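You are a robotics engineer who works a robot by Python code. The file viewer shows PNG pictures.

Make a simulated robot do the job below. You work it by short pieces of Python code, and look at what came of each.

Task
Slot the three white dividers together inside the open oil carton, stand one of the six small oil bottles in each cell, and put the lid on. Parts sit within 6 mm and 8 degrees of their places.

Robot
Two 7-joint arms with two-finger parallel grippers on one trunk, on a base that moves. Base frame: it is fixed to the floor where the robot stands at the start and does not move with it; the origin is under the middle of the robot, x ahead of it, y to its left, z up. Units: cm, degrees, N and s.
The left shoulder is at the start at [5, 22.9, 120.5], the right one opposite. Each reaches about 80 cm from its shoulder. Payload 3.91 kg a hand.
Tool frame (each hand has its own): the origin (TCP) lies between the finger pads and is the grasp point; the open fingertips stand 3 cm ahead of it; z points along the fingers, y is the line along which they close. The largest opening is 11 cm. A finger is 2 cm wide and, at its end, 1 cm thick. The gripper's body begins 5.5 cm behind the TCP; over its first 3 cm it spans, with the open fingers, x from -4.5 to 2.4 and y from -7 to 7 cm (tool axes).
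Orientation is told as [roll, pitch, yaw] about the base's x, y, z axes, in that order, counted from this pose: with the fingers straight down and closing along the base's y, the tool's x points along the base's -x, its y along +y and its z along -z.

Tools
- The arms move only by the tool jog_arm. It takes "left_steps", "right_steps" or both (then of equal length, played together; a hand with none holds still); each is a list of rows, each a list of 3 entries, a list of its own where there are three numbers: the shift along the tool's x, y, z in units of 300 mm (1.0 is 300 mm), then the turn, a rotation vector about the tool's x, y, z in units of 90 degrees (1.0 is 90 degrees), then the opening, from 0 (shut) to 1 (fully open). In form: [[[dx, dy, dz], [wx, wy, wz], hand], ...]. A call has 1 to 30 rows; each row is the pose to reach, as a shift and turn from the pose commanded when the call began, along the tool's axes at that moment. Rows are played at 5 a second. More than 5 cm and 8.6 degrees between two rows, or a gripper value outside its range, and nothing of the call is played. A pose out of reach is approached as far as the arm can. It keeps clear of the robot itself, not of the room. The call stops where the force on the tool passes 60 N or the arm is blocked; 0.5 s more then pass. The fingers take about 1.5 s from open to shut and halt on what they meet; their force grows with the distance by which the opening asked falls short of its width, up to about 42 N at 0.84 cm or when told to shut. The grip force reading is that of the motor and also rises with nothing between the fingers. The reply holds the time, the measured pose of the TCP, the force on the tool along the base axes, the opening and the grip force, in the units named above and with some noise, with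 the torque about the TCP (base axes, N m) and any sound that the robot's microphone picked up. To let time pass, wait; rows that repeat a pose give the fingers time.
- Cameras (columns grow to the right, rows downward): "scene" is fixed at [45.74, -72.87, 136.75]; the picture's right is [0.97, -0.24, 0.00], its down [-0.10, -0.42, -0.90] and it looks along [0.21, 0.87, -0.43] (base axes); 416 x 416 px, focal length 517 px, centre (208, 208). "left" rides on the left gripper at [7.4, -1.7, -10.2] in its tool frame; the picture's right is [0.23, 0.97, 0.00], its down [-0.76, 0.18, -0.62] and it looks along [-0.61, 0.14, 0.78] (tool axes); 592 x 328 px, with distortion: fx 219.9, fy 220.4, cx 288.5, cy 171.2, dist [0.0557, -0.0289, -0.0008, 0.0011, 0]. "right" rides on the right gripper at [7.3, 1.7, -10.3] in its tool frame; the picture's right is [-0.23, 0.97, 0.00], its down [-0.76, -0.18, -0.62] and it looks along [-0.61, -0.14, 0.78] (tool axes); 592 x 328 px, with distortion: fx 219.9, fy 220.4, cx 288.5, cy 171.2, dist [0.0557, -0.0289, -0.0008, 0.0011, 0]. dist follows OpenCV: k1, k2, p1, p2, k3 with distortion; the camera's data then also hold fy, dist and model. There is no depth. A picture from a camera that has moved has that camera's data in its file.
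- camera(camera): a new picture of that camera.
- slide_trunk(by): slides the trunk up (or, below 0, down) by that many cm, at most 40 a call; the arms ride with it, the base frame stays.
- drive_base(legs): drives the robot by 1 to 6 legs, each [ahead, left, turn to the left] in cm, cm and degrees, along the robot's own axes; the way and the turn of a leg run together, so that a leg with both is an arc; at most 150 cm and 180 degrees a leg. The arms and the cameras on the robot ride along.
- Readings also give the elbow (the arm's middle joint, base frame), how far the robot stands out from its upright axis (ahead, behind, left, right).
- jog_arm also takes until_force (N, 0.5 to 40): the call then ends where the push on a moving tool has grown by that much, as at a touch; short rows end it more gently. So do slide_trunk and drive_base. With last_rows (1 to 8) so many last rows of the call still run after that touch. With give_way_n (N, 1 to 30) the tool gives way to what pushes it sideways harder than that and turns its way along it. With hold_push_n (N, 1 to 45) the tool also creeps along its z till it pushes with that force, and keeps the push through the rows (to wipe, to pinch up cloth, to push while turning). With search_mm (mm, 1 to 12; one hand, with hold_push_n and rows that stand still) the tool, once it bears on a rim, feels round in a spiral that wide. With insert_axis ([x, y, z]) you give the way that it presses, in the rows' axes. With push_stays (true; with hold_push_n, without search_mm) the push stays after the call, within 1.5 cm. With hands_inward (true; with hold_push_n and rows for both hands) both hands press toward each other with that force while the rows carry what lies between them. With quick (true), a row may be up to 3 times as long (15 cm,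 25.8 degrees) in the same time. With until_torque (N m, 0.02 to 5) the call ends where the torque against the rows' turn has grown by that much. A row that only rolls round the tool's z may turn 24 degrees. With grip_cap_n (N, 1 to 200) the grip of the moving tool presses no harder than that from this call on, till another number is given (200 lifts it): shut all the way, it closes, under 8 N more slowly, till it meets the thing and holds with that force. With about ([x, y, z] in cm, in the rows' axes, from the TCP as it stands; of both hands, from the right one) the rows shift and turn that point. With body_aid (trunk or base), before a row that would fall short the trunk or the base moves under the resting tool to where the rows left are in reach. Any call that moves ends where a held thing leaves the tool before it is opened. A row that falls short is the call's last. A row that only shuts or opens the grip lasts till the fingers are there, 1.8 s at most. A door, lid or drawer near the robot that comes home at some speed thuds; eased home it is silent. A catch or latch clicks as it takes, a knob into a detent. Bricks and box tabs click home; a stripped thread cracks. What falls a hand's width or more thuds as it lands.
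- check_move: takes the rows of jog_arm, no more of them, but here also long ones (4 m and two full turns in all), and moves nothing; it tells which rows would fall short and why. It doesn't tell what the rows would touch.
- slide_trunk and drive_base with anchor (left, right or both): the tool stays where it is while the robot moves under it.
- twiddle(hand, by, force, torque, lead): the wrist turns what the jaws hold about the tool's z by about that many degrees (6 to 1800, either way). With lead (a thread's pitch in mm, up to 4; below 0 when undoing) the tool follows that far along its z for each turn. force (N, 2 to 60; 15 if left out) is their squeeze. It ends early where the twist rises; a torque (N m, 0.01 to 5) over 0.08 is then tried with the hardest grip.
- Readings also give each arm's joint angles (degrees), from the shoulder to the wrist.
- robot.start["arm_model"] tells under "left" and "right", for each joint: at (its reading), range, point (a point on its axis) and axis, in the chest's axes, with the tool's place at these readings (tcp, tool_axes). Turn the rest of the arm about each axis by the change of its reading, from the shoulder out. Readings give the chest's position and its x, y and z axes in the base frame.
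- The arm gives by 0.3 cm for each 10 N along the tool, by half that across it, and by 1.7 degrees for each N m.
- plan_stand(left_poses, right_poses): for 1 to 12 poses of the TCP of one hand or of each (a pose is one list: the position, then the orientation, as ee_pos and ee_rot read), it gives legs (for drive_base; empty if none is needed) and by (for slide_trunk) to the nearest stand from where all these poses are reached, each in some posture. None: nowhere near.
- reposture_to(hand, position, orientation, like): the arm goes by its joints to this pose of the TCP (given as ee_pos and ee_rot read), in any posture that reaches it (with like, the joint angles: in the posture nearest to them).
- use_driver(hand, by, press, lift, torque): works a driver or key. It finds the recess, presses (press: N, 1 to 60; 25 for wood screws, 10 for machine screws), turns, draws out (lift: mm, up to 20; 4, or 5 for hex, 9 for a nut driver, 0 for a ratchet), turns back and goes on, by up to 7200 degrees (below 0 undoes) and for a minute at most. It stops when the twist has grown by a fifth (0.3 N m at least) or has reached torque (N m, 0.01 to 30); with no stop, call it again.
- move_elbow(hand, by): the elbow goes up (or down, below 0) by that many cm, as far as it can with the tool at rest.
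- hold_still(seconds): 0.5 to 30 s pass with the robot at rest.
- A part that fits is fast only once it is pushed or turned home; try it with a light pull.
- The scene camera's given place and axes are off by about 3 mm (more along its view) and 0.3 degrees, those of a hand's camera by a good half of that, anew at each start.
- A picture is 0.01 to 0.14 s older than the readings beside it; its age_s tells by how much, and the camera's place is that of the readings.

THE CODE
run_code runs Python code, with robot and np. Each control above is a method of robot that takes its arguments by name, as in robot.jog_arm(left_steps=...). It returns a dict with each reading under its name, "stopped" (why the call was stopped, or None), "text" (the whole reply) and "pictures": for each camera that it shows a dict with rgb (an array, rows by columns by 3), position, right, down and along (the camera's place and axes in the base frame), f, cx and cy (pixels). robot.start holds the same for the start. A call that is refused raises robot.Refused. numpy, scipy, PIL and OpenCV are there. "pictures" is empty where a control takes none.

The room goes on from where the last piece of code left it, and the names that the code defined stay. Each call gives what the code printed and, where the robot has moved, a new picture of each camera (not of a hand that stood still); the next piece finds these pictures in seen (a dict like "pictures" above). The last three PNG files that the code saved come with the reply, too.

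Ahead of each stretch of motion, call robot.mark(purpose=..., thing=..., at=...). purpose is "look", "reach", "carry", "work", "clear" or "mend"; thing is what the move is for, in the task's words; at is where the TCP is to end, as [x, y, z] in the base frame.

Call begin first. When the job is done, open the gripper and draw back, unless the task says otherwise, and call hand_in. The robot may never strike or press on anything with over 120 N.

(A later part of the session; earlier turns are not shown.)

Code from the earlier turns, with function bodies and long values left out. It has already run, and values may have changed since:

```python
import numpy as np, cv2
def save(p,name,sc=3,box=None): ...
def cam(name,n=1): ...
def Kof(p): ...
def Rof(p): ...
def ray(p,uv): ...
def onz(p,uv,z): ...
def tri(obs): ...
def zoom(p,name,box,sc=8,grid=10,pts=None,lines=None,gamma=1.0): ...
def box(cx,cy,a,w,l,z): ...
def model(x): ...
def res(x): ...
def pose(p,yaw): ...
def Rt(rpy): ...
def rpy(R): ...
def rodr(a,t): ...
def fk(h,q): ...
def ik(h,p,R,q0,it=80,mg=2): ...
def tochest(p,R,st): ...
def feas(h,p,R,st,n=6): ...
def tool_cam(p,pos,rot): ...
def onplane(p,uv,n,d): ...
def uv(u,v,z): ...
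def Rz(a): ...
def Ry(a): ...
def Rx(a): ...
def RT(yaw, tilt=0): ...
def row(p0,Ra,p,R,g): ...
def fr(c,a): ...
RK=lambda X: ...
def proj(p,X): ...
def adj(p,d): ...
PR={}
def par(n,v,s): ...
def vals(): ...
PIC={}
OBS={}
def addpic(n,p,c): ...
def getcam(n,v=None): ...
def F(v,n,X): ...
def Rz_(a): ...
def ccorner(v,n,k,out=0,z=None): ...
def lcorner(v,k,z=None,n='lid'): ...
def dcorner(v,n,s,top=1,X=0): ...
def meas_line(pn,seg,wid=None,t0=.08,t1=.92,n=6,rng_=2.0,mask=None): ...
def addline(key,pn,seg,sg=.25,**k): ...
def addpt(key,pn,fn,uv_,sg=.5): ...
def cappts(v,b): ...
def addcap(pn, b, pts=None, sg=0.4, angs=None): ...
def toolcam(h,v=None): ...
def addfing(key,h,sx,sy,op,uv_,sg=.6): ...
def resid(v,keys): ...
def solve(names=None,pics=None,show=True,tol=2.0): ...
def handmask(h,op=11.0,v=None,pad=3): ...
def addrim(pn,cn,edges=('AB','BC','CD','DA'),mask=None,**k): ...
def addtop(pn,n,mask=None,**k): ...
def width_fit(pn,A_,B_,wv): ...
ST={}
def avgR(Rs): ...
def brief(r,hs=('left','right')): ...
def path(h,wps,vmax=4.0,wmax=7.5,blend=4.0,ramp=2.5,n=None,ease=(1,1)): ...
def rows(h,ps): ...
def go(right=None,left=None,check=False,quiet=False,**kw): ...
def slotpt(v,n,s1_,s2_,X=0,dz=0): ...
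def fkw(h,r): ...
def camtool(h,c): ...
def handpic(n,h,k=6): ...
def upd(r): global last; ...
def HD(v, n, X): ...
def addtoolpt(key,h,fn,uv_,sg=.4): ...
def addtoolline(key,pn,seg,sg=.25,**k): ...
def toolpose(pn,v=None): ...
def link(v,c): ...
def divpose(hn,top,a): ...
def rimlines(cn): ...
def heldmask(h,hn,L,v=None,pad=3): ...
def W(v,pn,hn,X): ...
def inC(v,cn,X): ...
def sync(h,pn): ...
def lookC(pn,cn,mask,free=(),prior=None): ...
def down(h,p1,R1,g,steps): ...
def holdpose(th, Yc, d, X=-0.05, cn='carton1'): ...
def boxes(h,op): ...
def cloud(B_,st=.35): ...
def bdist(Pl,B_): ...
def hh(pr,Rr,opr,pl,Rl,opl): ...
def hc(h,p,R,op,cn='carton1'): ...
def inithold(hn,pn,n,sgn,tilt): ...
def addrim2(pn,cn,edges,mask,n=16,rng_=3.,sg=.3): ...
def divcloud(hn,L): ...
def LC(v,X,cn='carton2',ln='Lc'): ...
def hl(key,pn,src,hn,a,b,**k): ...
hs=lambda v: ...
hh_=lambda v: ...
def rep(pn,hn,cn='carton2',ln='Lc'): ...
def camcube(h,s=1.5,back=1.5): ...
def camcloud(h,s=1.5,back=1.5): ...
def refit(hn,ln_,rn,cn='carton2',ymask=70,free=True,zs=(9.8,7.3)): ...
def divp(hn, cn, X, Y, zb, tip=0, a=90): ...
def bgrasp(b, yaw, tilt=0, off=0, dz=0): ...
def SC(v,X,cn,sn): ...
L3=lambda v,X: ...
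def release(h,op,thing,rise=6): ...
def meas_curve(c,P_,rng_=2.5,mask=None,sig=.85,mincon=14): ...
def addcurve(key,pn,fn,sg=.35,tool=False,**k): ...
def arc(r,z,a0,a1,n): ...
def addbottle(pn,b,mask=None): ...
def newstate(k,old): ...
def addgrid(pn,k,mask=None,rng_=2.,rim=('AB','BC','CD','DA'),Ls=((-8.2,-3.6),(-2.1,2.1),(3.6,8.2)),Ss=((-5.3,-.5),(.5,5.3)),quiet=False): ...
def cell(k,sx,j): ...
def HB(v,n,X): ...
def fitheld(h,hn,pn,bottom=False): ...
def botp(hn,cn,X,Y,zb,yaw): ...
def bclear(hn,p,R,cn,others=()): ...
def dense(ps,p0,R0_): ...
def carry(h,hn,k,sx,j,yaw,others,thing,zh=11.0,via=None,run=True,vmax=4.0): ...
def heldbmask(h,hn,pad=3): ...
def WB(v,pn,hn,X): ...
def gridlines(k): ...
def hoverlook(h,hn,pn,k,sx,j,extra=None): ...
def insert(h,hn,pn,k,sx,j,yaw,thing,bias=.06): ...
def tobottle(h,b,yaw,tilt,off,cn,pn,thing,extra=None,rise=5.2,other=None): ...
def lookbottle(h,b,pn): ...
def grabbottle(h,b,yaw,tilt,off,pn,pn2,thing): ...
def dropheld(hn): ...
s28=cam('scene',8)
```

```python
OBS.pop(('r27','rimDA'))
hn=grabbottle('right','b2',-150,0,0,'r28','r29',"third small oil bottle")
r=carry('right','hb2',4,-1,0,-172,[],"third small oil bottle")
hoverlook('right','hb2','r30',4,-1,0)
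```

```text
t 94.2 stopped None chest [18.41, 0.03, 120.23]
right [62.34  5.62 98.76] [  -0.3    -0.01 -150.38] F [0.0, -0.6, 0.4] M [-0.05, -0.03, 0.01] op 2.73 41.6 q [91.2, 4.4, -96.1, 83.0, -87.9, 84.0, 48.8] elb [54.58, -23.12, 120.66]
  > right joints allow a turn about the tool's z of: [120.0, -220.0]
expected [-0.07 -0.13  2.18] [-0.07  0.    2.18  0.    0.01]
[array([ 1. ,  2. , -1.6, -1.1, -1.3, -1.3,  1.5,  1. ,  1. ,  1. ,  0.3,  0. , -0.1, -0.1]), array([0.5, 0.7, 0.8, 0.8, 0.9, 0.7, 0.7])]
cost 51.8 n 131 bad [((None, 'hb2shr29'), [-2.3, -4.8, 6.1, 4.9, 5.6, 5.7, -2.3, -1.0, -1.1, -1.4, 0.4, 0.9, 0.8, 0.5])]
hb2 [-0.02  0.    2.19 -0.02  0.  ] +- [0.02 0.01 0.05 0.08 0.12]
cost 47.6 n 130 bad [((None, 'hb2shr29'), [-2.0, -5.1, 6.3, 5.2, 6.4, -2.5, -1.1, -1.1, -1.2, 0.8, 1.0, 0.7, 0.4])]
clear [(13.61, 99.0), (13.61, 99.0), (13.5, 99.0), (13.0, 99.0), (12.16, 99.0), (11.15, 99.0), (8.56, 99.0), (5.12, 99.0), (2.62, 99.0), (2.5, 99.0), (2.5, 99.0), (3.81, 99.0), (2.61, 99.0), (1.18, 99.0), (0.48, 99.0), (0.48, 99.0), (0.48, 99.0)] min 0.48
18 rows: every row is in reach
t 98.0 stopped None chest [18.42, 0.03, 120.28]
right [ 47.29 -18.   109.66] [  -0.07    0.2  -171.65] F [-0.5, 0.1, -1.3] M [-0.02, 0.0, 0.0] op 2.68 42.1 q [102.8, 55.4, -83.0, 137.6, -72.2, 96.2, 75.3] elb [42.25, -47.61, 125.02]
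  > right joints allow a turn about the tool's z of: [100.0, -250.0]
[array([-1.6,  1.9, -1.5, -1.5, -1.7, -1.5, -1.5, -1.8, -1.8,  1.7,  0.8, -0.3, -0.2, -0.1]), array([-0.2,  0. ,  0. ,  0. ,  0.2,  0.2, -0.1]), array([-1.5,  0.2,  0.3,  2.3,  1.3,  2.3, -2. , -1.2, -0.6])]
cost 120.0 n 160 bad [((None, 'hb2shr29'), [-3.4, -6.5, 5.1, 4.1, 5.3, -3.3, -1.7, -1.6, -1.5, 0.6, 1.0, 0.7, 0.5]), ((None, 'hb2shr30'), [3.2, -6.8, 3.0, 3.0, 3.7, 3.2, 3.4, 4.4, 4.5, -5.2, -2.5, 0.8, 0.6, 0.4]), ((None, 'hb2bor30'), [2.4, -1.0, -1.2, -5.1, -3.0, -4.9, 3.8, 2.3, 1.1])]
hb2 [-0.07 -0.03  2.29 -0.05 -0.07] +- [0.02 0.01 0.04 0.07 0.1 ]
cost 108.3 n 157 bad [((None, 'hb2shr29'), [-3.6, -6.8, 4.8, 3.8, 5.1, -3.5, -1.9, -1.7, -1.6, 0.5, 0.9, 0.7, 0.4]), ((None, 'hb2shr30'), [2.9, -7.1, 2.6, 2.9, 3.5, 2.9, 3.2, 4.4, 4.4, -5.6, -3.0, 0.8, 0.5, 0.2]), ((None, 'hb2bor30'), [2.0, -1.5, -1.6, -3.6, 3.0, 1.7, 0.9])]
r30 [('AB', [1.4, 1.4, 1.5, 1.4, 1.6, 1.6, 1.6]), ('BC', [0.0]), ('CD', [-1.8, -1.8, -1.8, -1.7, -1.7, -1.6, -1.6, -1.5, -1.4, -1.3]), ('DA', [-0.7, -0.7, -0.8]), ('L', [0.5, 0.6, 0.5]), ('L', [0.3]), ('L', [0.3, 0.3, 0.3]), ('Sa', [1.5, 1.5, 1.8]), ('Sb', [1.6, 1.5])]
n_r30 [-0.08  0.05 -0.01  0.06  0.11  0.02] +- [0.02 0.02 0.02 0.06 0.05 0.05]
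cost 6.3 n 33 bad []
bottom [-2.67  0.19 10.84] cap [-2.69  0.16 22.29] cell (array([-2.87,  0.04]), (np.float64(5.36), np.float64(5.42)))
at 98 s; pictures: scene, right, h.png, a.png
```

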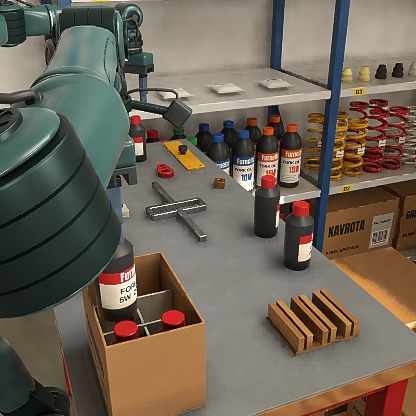

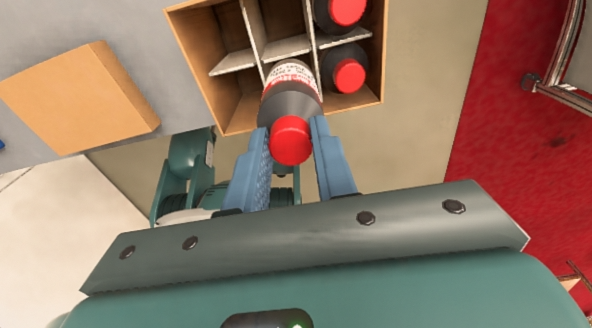

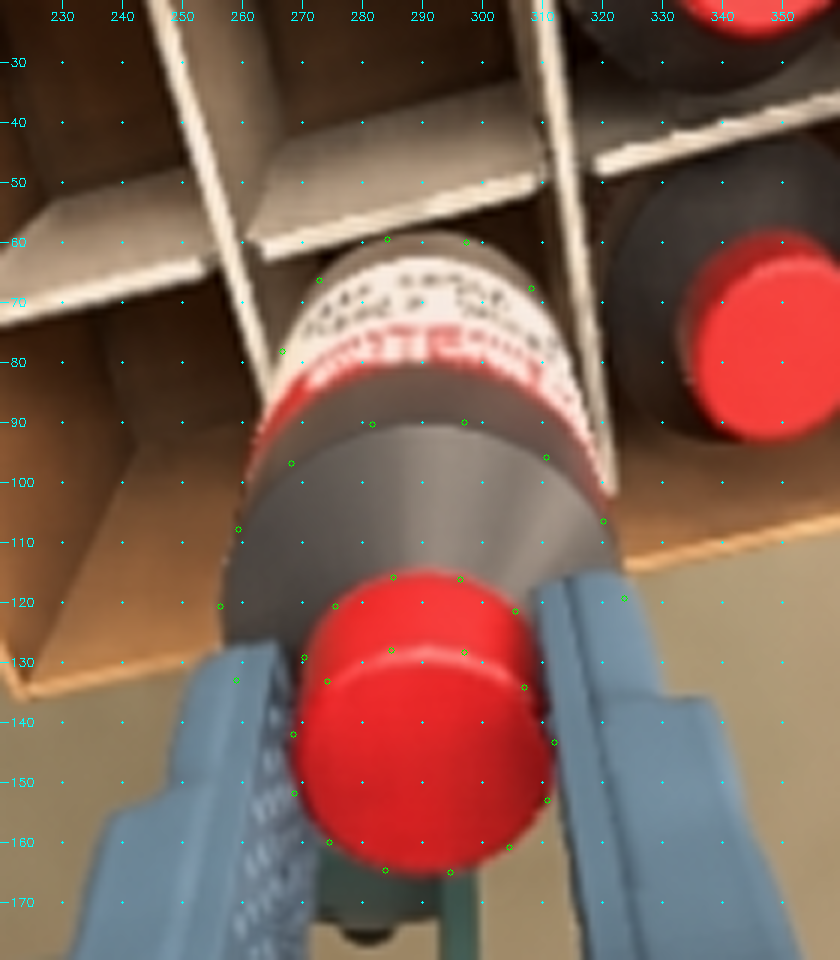

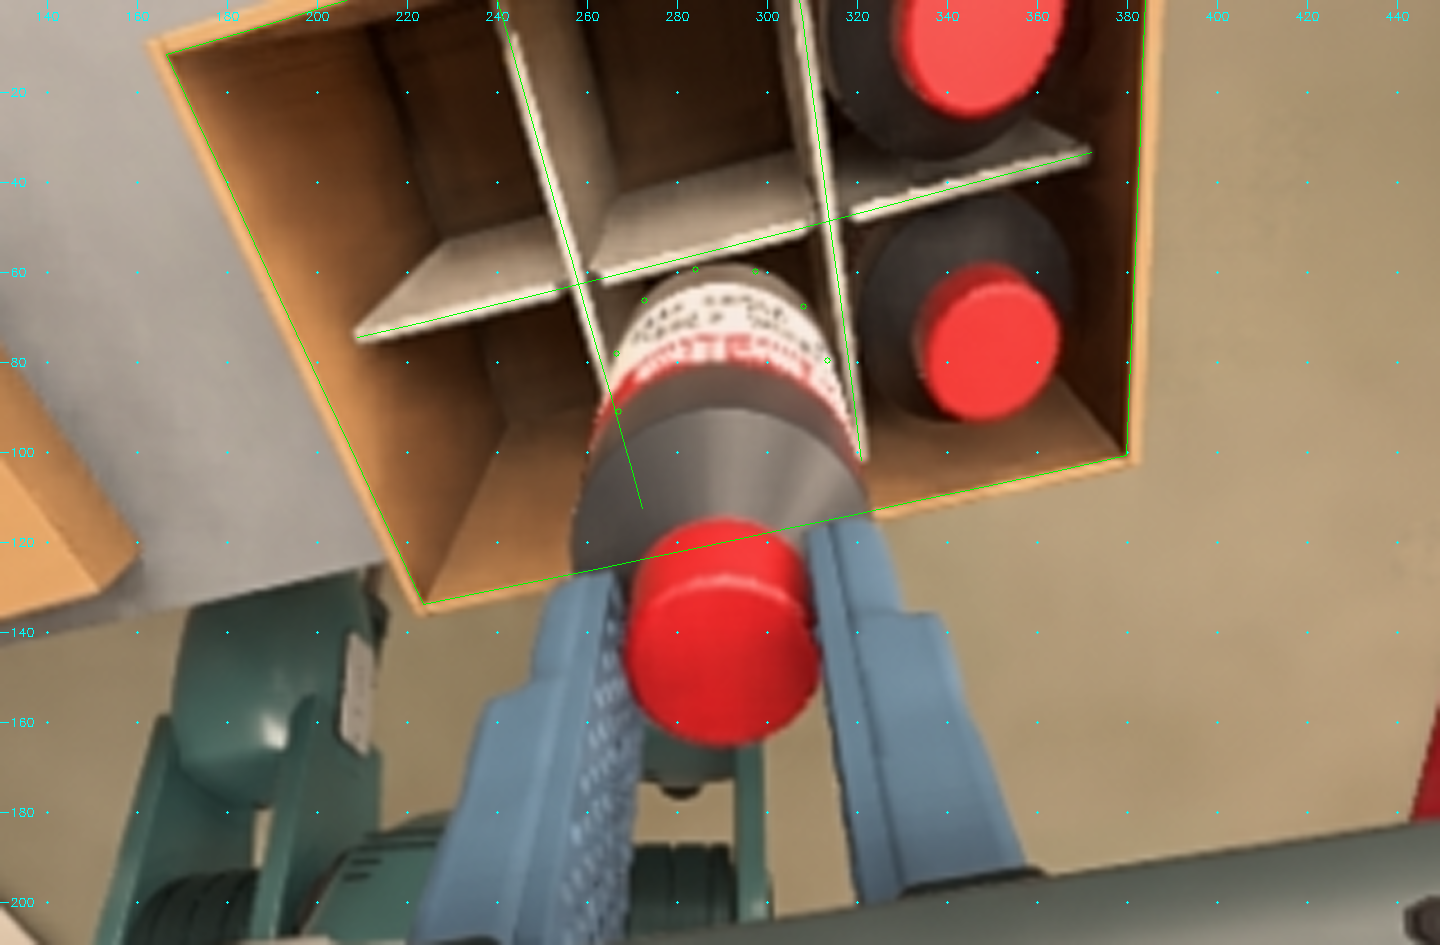

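```python
def fitheld(h,hn,pn,bottom=False):
    m=handmask(h,PIC[pn][0]['op'],pad=3)
    for it in range(2):
        o=[addcurve(hn+'cb'+pn,pn,lambda v:HB(v,hn,arc(v['bdim'][0],v['bdim'][2],-55,55,9)),tool=True,mask=m),addcurve(hn+'ct'+pn,pn,lambda v:HB(v,hn,arc(v['bdim'][0],v['bdim'][1]-.03,140,220,7)),tool=True,mask=m,sg=.5)]
        if it==0:print(o)
        solve([hn],pics=[None],show=[hn] if it else False)
    v=vals();c=dict(toolcam(h),rgb=PIC[pn][0]['rgb'])
    zoom(c,'h.png',(220,20,360,180),6,10,pts=np.r_[HB(v,hn,arc(2.5,v['bsh'][1],-95,95,9)),HB(v,hn,arc(1.4,v['bdim'][2],-60,60,5)),HB(v,hn,arc(2.5,.25,-60,60,5)),HB(v,hn,arc(1.4,12.27,-180,150,12))])
dropheld('hb2');fitheld('right','hb2','r29');fitheld('right','hb2','r30')
b=insert('right','hb2','r30',4,-1,0,-172,"third small oil bottle")
```

```text
[array([ 0.2,  0.2,  0.2,  0.2,  0.2,  0.2, -0.1]), array([-0.1, -0.1,  0. , -0.1, -0.1, -0.1, -0.2])]
cost 14.9 n 124 bad []
hb2 [-0.03 -0.01  2.24 -0.    0.01] +- [0.02 0.02 0.04 0.08 0.12]
cost 15.0 n 124 bad []
[array([ 0. ,  0. ,  0. ,  0. ,  0. ,  0. , -0.3]), array([-0.2, -0.2,  0. ,  0. ,  0.3,  0. , -0.1])]
cost 15.6 n 138 bad []
hb2 [-0.04 -0.01  2.25 -0.    0.  ] +- [0.02 0.01 0.03 0.08 0.12]
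cost 15.6 n 138 bad []
from [-2.62  0.18 10.89] to [-2.87  0.04]
t 103.2 stopped None chest [18.36, -0.02, 120.02]
right [ 47.13 -18.1   99.18] [  -0.09    0.24 -172.24] F [-0.1, -0.8, 1.0] M [-0.03, -0.05, 0.04] op 2.68 41.9 q [90.4, 56.6, -95.1, 140.8, -93.8, 86.7, 76.5] elb [42.04, -47.67, 119.74]
  > right joints allow a turn about the tool's z of: [90.0, -250.0]
bottom now [-2.76 -0.03  0.35] finger-wall 1.797957529625069 1.7968227964241135
at 103 s; pictures: scene, right, h.png
```

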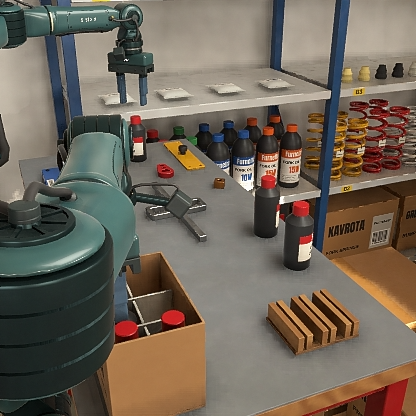

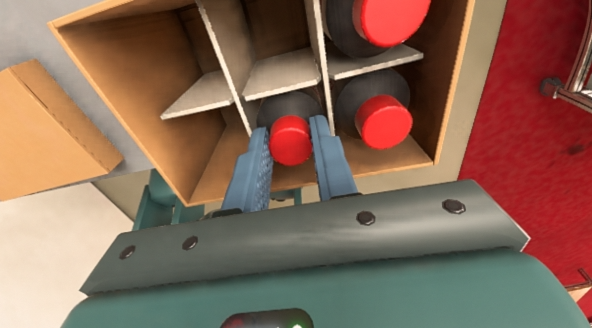

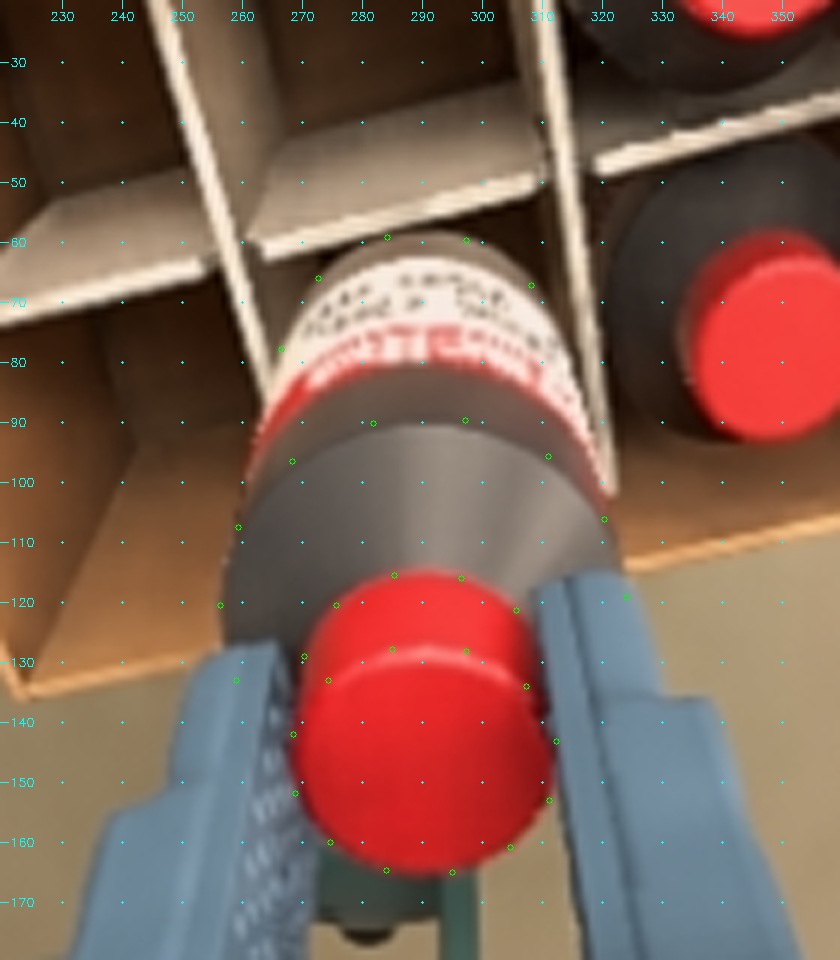

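```python
dropheld('hb2')
release('right',4.0,"third small oil bottle")
p0=ST['right']['p'];park=np.array([52,-36,106.])
ps=path('right',[(p0+[0,0,2.2],None,None,2.0),(p0+[0,0,7],None,None,2.5),(park,None,None)],blend=3)
print([round(float(hc('right',p,R_,g_*11,'carton4')),1) for p,R_,g_ in ps])
robot.mark(purpose="clear",thing="third small oil bottle",at=park.tolist())
r=go(right=ps)
lookbottle('left','b6','l31')
hn=grabbottle('left','b6',53.2,0,-.3,'l31','l32',"fourth small oil bottle")
handpic('r32','right');zoom(getcam('r32'),'c.png',(0,0,300,200),5,20,lines=gridlines(4))
```

```text
opened 4.01 [-0.1, 1.1, 1.1] None
[1.8, 1.8, 2.1, 4.0, 5.2, 4.9, 5.2, 4.8, 6.2, 7.7, 8.3]
t 106.3 stopped None chest [18.26, 0.14, 120.29]
right [ 51.93 -35.95 106.02] [   0.08    0.06 -172.23] F [-0.5, 0.2, -1.3] M [0.03, -0.01, -0.01] op 4.01 0.1 q [97.0, 85.1, -87.4, 124.8, -84.1, 97.5, 32.4] elb [27.88, -53.49, 120.56]
  > right joints allow a turn about the tool's z of: [140.0, -200.0]
[ 0.5  0.5  0.5  0.5  0.5 -0.1  0.4 -1.3 -1.6  1.4  0.  -0.7 -1.  -1.  -0.7 -0.7 -0.5] [ 0.9  0.9  0.7  0.  -0.2 -0.5 -0.7]
b6 [58.93 65.05] +- [0.01 0.01]
n_l31 [-0.04  0.01 -0.02 -0.01  0.04  0.01] +- [0.02 0.03 0.03 0.06 0.06 0.07]
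cost 168.0 n 1255 bad [(('r3', 'm11'), [-1.0, -3.6]), (('s20', 'sv2'), [-2.4, -2.0])]
t 108.4 stopped None chest [18.27, 0.14, 120.29]
left [58.65 64.86 98.69] [ 0.03 -0.24 53.51] F [-0.2, -0.4, 0.7] M [0.0, 0.0, 0.01] op 2.61 41.8 q [110.6, 77.9, -123.2, 60.2, -79.9, 80.6, -146.2] elb [31.39, 52.79, 121.93]
  > left joints allow a turn about the tool's z of: [20.0, -320.0]
expected [-0.32 -0.11  2.11] [-0.32  0.    2.11  0.    0.24]
[array([0.4, 0.9, 1. , 1.2, 1. , 1. , 0.8]), array([-1.1, -1.1, -1.2, -1.1, -1.2, -1.1, -1.5])]
cost 15.4 n 124 bad []
hb6 [-0.28 -0.01  2.17  0.    0.23] +- [0.02 0.02 0.04 0.08 0.12]
cost 15.5 n 124 bad []
at 108 s; pictures: scene, right, left, a.png, h.png, c.png
```

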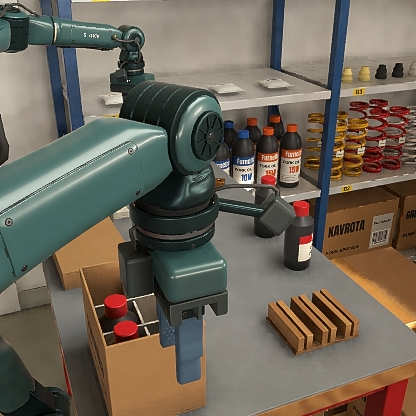

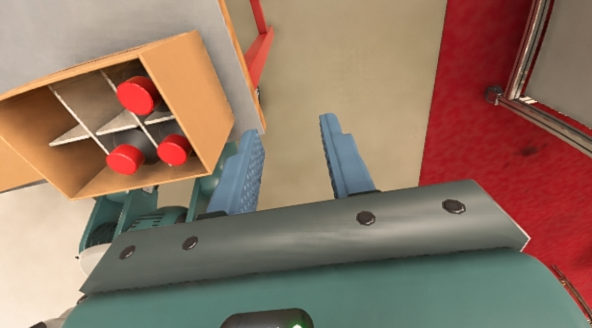

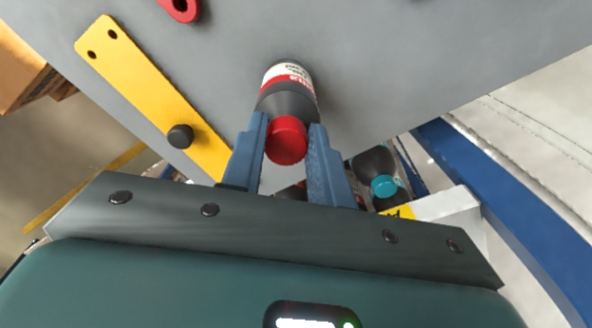

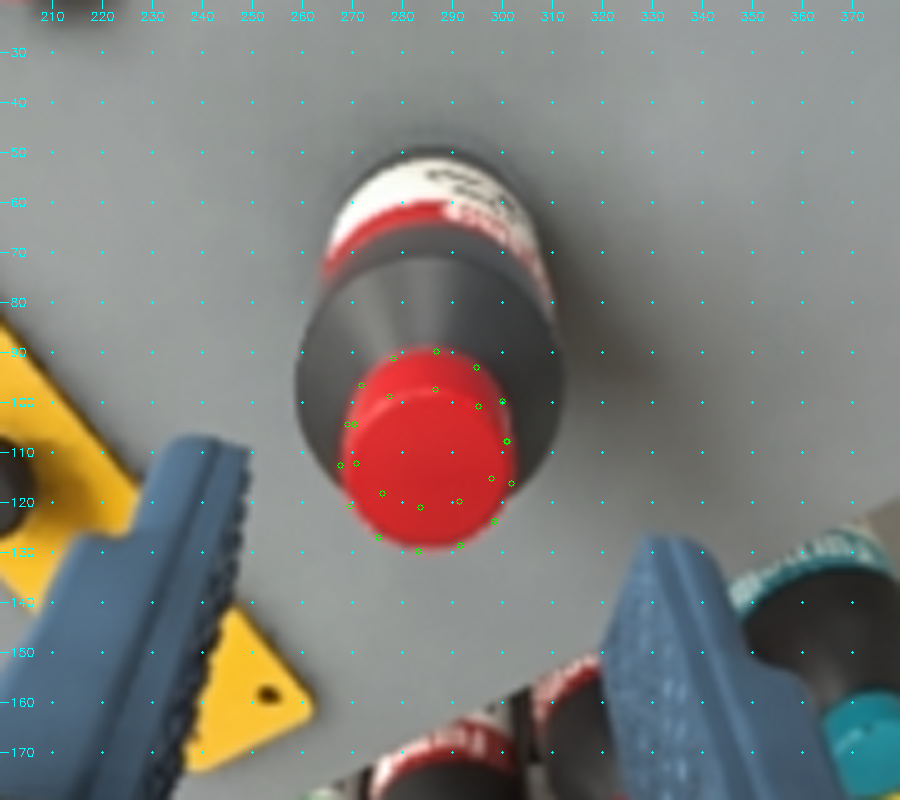

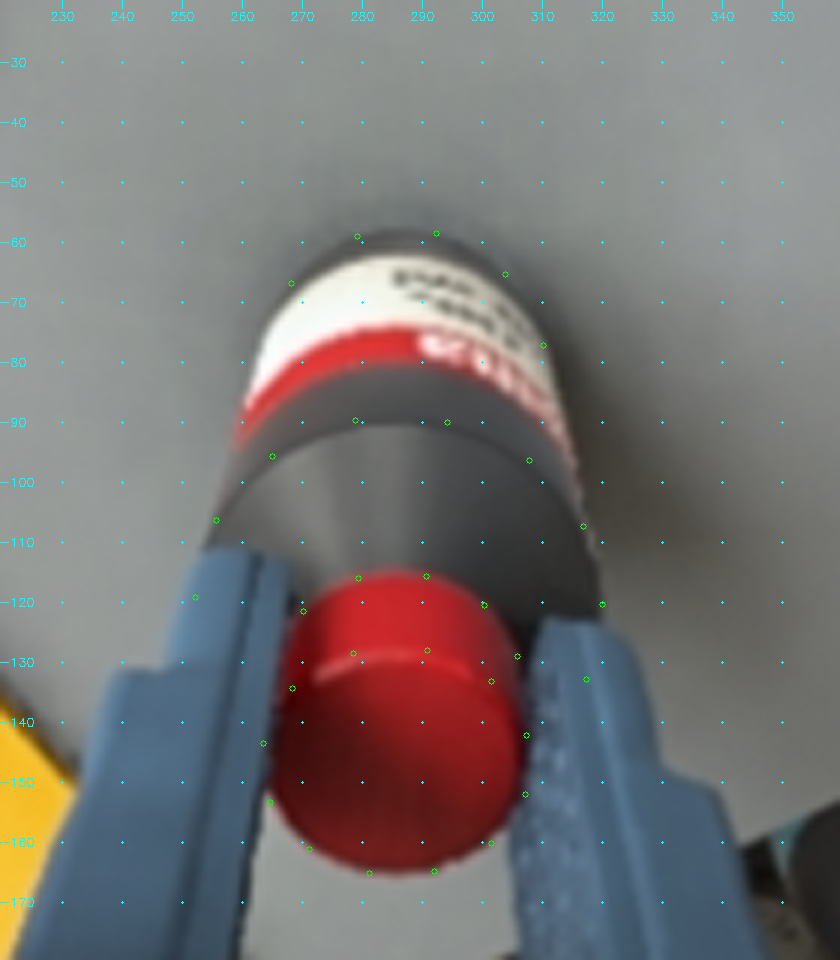

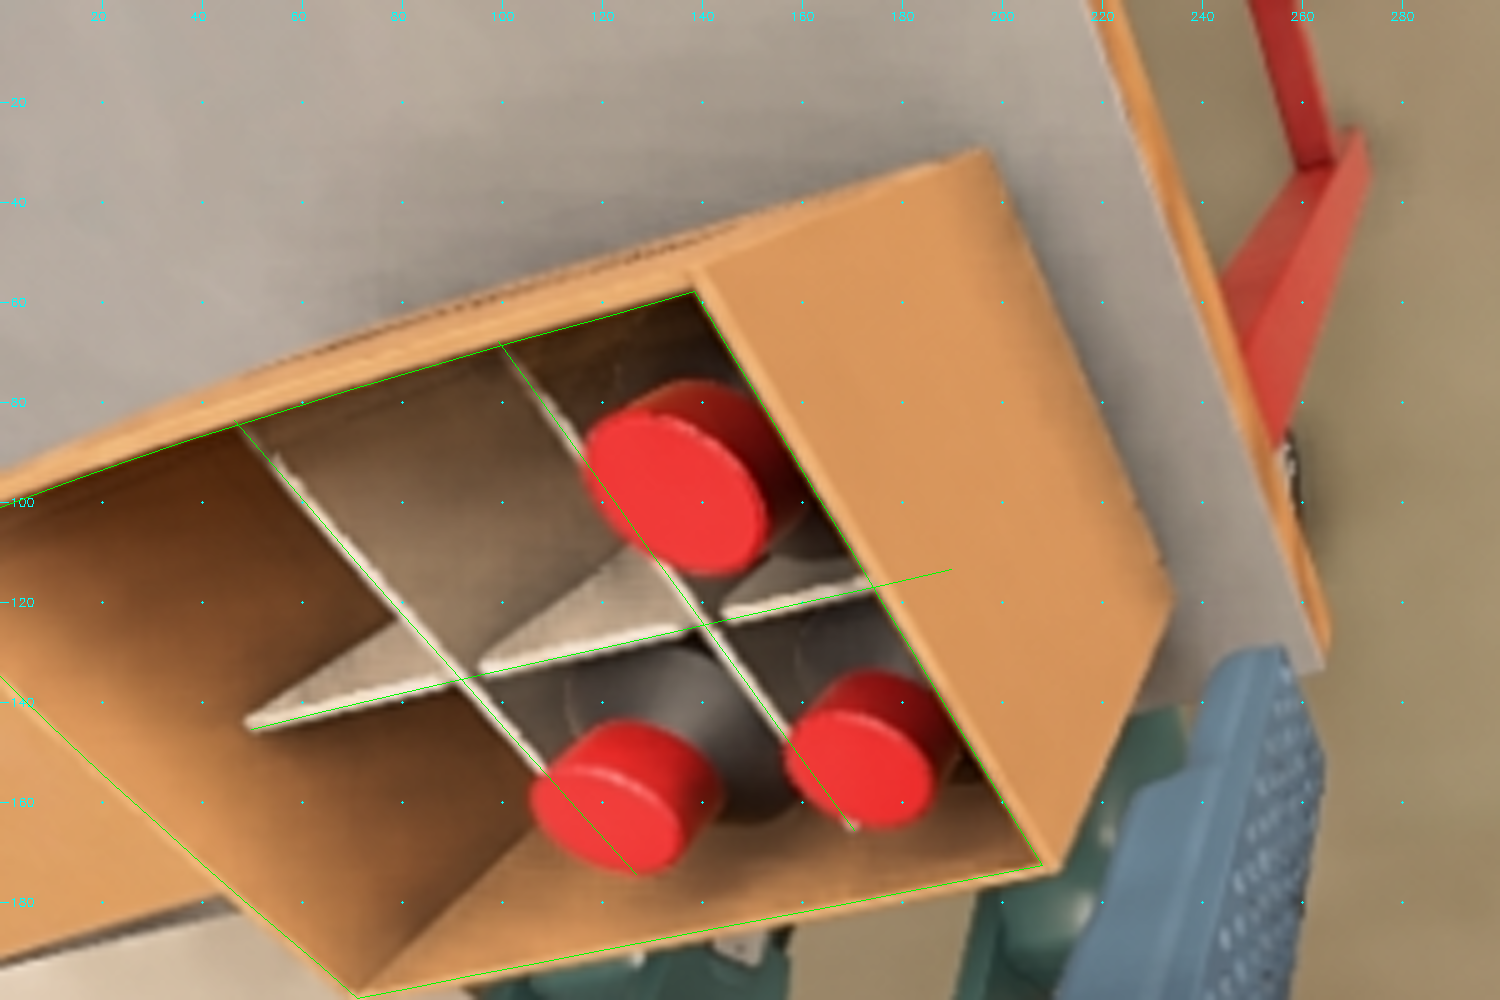

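```python
r=carry('left','hb6',4,1,1,53.2,['b4','b5'],"fourth small oil bottle",vmax=4.8)
def hoverlook(h,hn,pn,k,sx,j,refit=True):
    handpic(pn,h);fitheld(h,hn,pn,True);m=handmask(h,2.71)|heldbmask(h,hn)
    if refit:
        nm=newstate(k,k-1)
        for n in('Lc','Sa','Sb'):
            q=PR[n+str(k-1)][0];par(n+str(k),q,PR[n+str(k)][2]*[.6,.6,.6,.3])
        par('carton%d'%k,PR['carton%d'%(k-1)][0],[.03,.03,.08])
    else:nm=[]
    im=PIC[pn][0]['rgb'].astype(float);m|=cv2.dilate(((im[...,0]>1.9*im[...,1])&(im[...,0]>110)).astype(np.uint8),np.ones((9,9),np.uint8))>0
    addgrid(pn,k,m,rng_=2.8);solve(['n_'+pn]+nm,pics=[pn],show=['n_'+pn]+nm);v=vals()
    print('bottom',inC(v,'carton%d'%k,WB(v,pn,hn,[0,0,0])),'cap',inC(v,'carton%d'%k,WB(v,pn,hn,[0,0,11.45])),'cell',cell(k,sx,j))
    zoom(getcam(pn),'a.png',(130,0,450,210),4.5,20,lines=gridlines(k),pts=WB(v,pn,hn,arc(2.5,.25,-90,90,7)))
hoverlook('left','hb6','l33',5,1,1)
handpic('r33','right');v=vals();zoom(getcam('r33'),'c.png',(0,0,300,200),5,20,lines=gridlines(5),pts=WB(v,'l33','hb6',arc(2.5,.25,0,330,12)))
```

```text
clear [(71.01, 48.3), (71.01, 48.3), (70.83, 48.1), (70.08, 47.4), (68.99, 46.5), (65.96, 44.0), (61.22, 40.0), (56.48, 36.1), (51.74, 32.5), (47.0, 29.1), (42.27, 26.1), (37.53, 23.6), (32.81, 21.7), (28.09, 20.6), (23.38, 20.3), (18.7, 20.9), (14.03, 22.3), (9.44, 23.1), (5.12, 23.9), (2.5, 25.4), (2.43, 27.2), (1.32, 27.9), (0.47, 27.9), (0.47, 27.9), (0.47, 27.9)] min 0.47
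26 rows: every row is in reach
t 113.8 stopped None chest [18.28, 0.14, 120.33]
left [ 51.19 -12.12 110.  ] [ 0.06 -0.07 52.94] F [-0.5, -0.8, -1.8] M [-0.01, -0.03, 0.01] op 2.61 42.4 q [121.1, -7.3, -102.6, 90.8, -58.3, 75.2, -36.7] elb [49.72, 16.96, 135.56]
  > left joints allow a turn about the tool's z of: [140.0, -160.0]
[array([-0.3, -0.1,  0. , -0.1, -0.2, -0.2, -0.2]), array([-0.1,  0. ,  0. ,  0. ,  0. ,  0. ,  0. ])]
cost 16.2 n 138 bad []
hb6 [-0.29 -0.    2.19  0.    0.23] +- [0.02 0.01 0.03 0.08 0.12]
cost 16.6 n 138 bad []
l33 [('BC', [0.1, 0.1, 0.2, 0.2, 0.2]), ('CD', [2.7, 0.4, 0.3]), ('DA', [0.1, 0.2, 0.3]), ('L', [-0.1, -0.1]), ('Sa', [-0.2, -0.2, -0.2]), ('Sb', [-0.2])]
n_l33 [-0.01 -0.03  0.01 -0.02  0.02 -0.  ] +- [0.03 0.03 0.03 0.06 0.06 0.06]
carton5 [ 49.87 -17.64   7.99] +- [0.03 0.03 0.07]
Lc5 [-0.04 -0.   -0.23 -0.04] +- [0.03 0.06 0.3  0.09]
Sa5 [-0.    2.87  0.08 -0.07] +- [0.06 0.03 0.37 0.09]
Sb5 [-0.   -2.83  0.11 -0.  ] +- [0.06 0.04 0.39 0.09]
cost 8.5 n 17 bad [(('l33', 'rimCD'), [-6.4, 0.3, 0.5])]
bottom [ 2.25  5.44 11.21] cap [ 2.29  5.46 22.66] cell (array([2.84, 5.71]), (np.float64(5.43), np.float64(5.34)))
at 114 s; pictures: scene, left, h.png, a.png, c.png
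```

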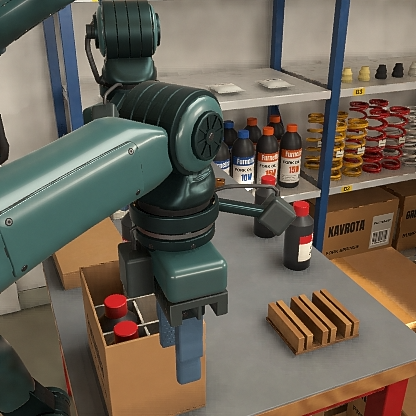

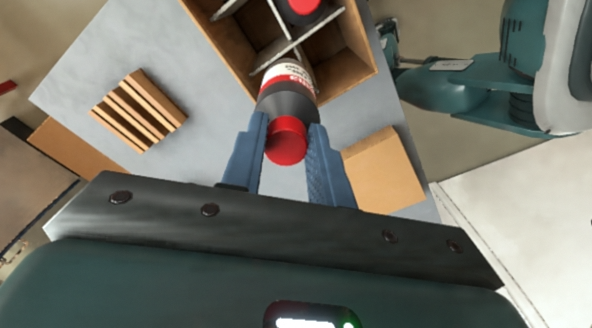

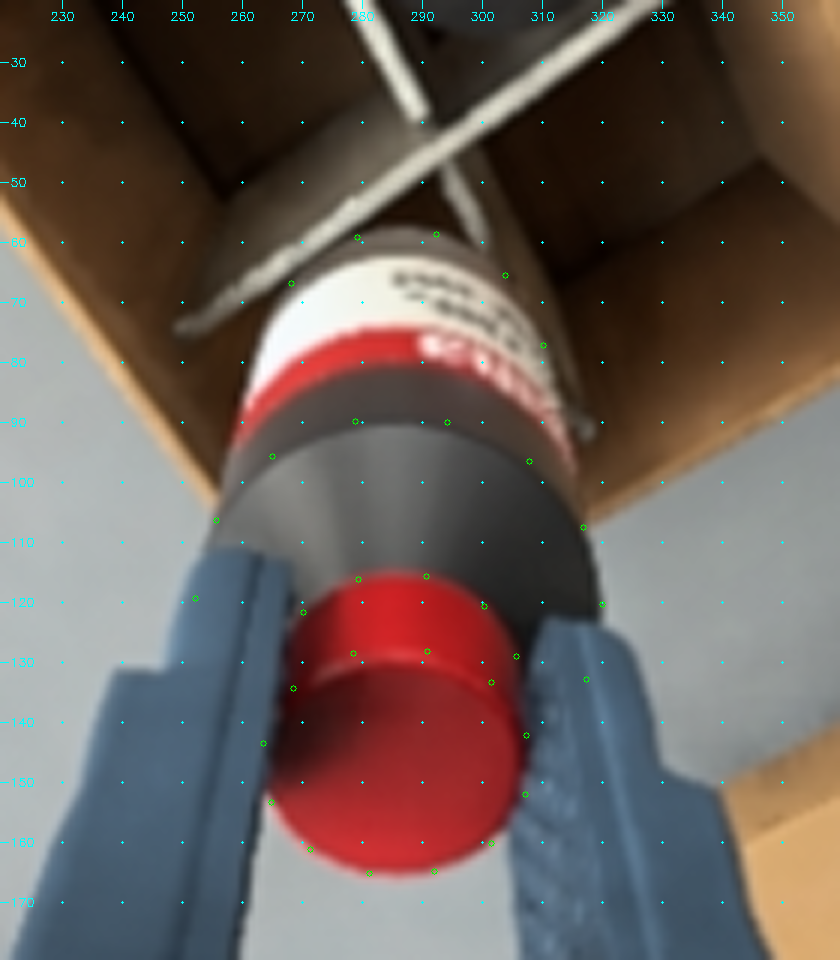

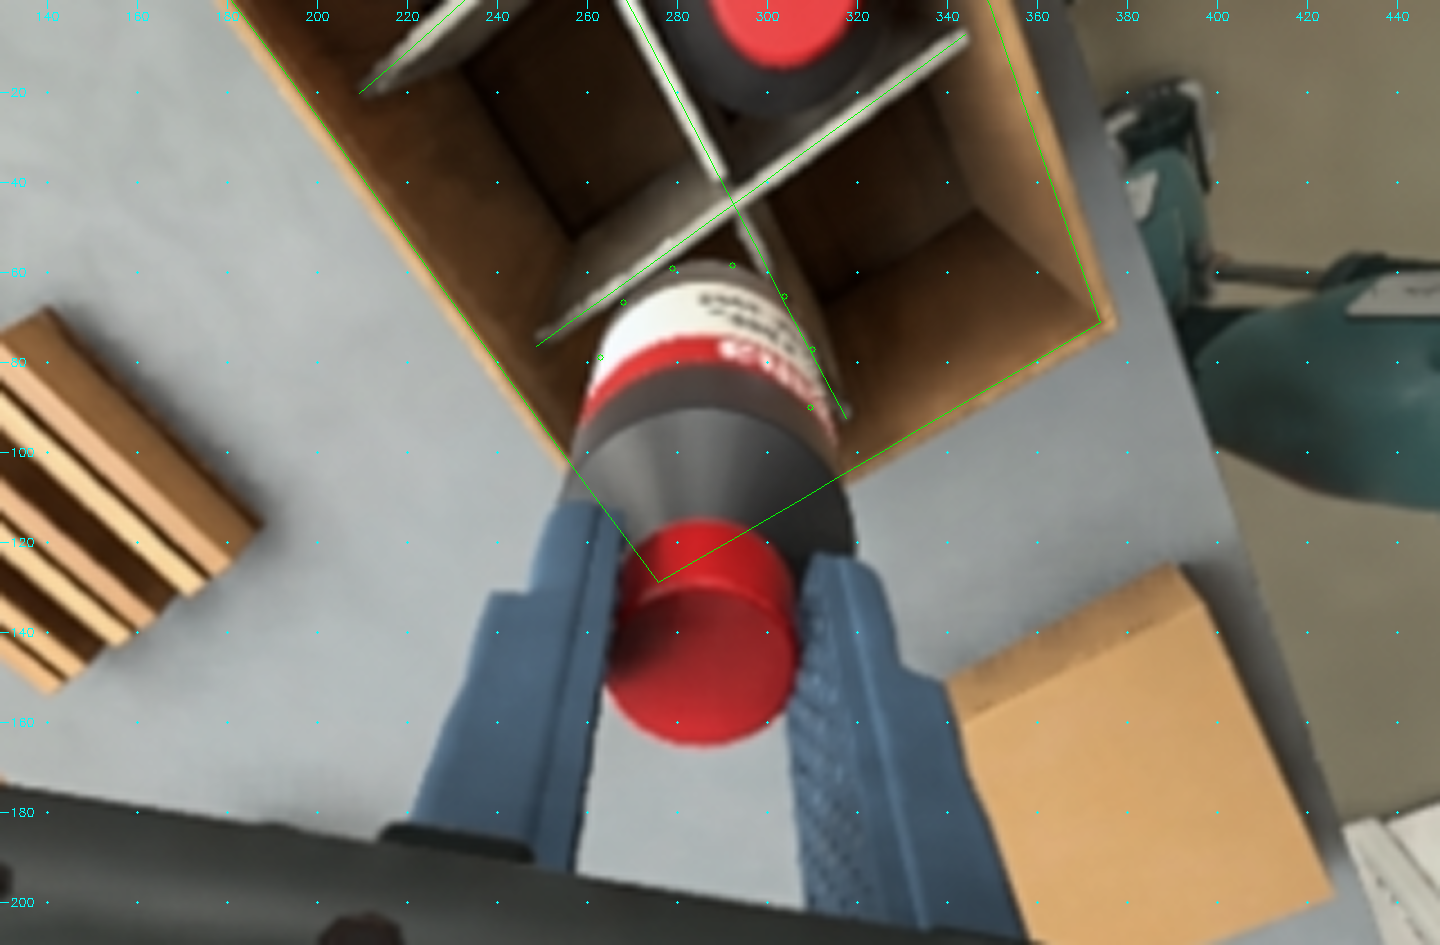

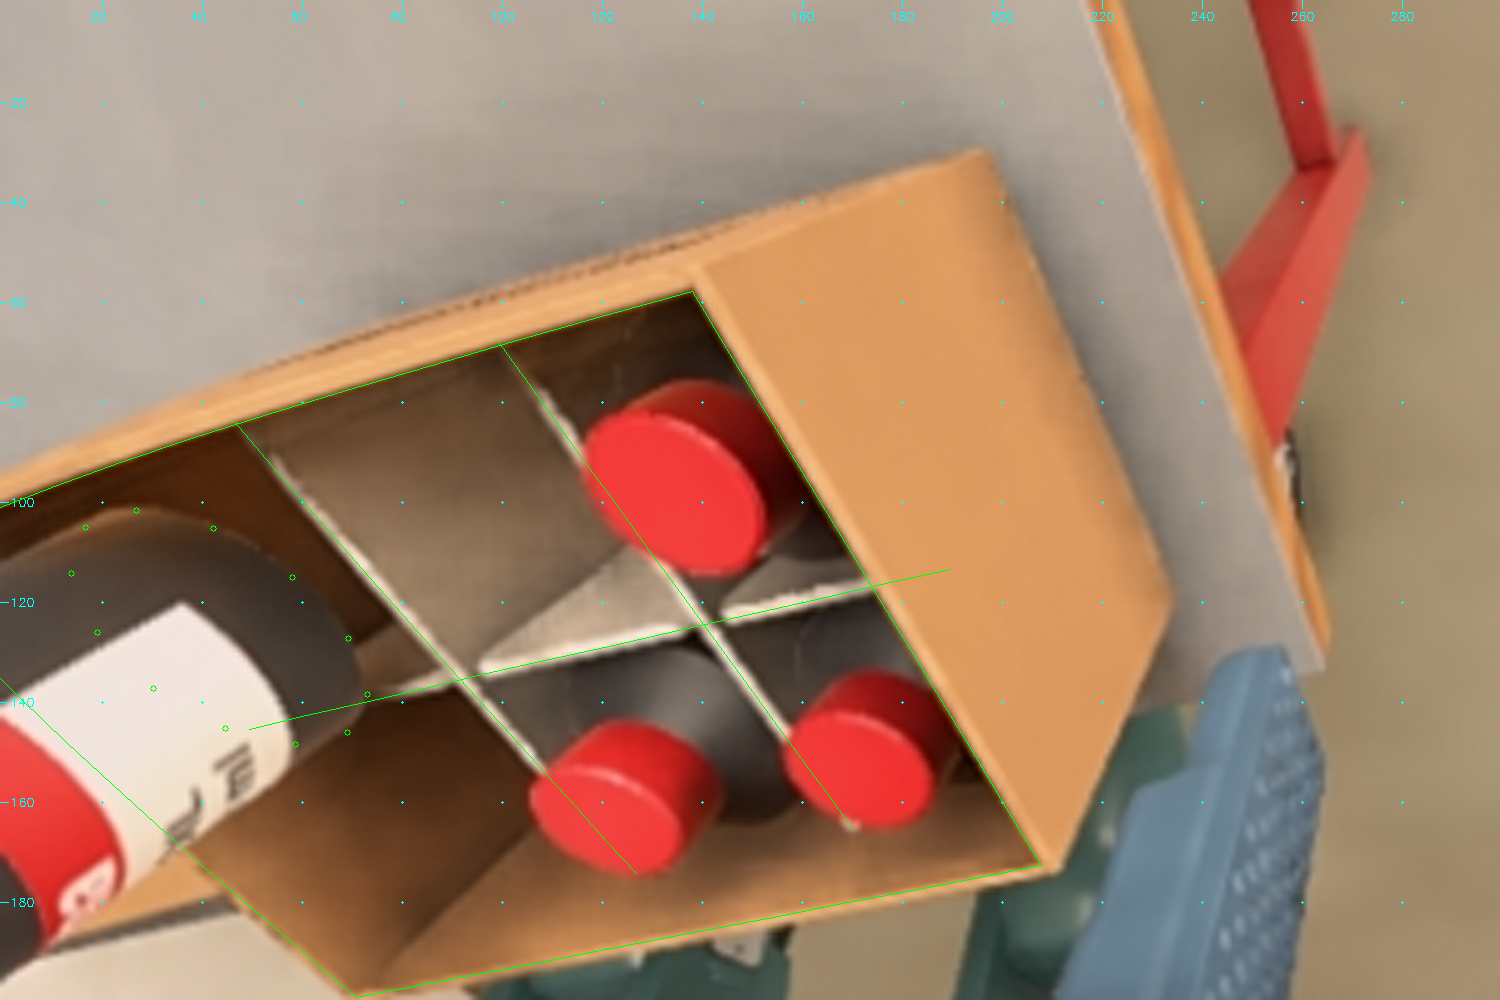

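```python
OBS.pop(('l33','rimCD'))
b=insert('left','hb6','l33',5,1,1,53.2,"fourth small oil bottle",bias=0.0)
```

```text
from [ 2.25  5.44 11.21] to [2.84 5.71]
t 119.4 stopped stopped in row 24 (left hand): the force on the tool changed by as much as was asked; the commanded pose now lies on the row's line, as far along as the tool got chest [18.22, 0.02, 120.35]
left [ 51.68 -11.82  99.06] [ 0.12 -0.11 52.98] F [-0.2, 0.3, -0.5] M [0.03, 0.04, -0.03] op 2.61 42.1 q [111.8, -10.8, -113.3, 92.7, -67.4, 63.6, -33.5] elb [51.53, 15.33, 130.89]
  > left joints allow a turn about the tool's z of: [140.0, -130.0]
  > stopped in row 24 (left hand): the force on the tool changed by as much as was asked; the commanded pose now lies on the row's line, as far along as the tool got
bottom now [2.77 5.72 0.3 ] finger-wall 0.5203407257810619 0.3117255070214089
at 119 s; pictures: scene, left
```

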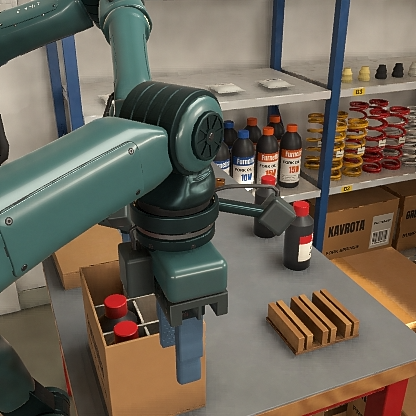

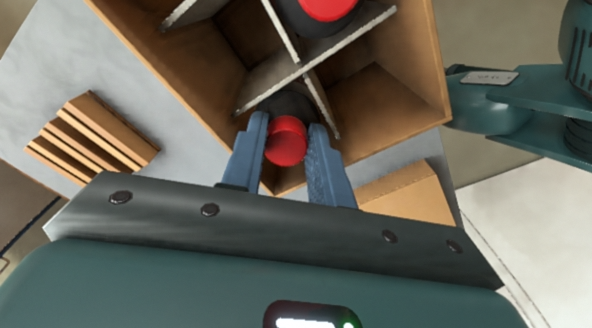

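```python
dropheld('hb6')
release('left',3.4,"fourth small oil bottle")
tobottle('left','b5',8,10,0,'carton5','l34',"fifth small oil bottle")
handpic('r34','right');v=vals();zoom(getcam('r34'),'c.png',(0,0,300,200),5,20,lines=gridlines(5))
```

```text
opened 3.44 [0.5, -0.3, 1.3] None
rim [0.3, 0.3, 1.6, 3.6, 3.7, 4.5, 7.6, 11.4, 15.3, 16.9]
14 rows: every row is in reach
t 123.3 stopped None chest [18.22, 0.02, 120.31]
left [ 80.44   3.29 103.29] [ -0.18 -10.12   8.04] F [-0.1, -0.2, 0.4] M [0.01, 0.01, 0.0] op 4.97 0.1 q [100.5, 1.3, -111.1, 47.5, -76.0, 75.7, -127.7] elb [54.21, 21.97, 125.17]
  > left joints allow a turn about the tool's z of: [40.0, -310.0]
[ 0.  -0.1 -0.1 -0.2 -0.1  0.2  2.2  1.   0.8  1.   1.  -1.8 -1.1 -1.1  0.5  0.3  0.3  0.   0.   0.3] [0.3 0.7 0.8 0.8 0.5 0.3 0. ]
b5 [80.84  3.24] +- [0.03 0.03]
n_l34 [-0.01  0.01  0.03  0.01 -0.   -0.01] +- [0.03 0.03 0.03 0.06 0.06 0.07]
cost 197.9 n 1296 bad [(('r3', 'm11'), [-1.0, -3.6]), (('s20', 'sv2'), [-2.4, -2.0]), (('l34', 'b5sh'), [-0.4, -0.0, 0.2, 0.8, 0.9, 0.3, -5.1, -1.4, -0.7, -1.1, -1.2, 6.7, 4.5, 4.3, -1.0, -0.7, -1.0, -0.5, -0.7, -1.6])]
at 123 s; pictures: scene, left, a.png, c.png
```

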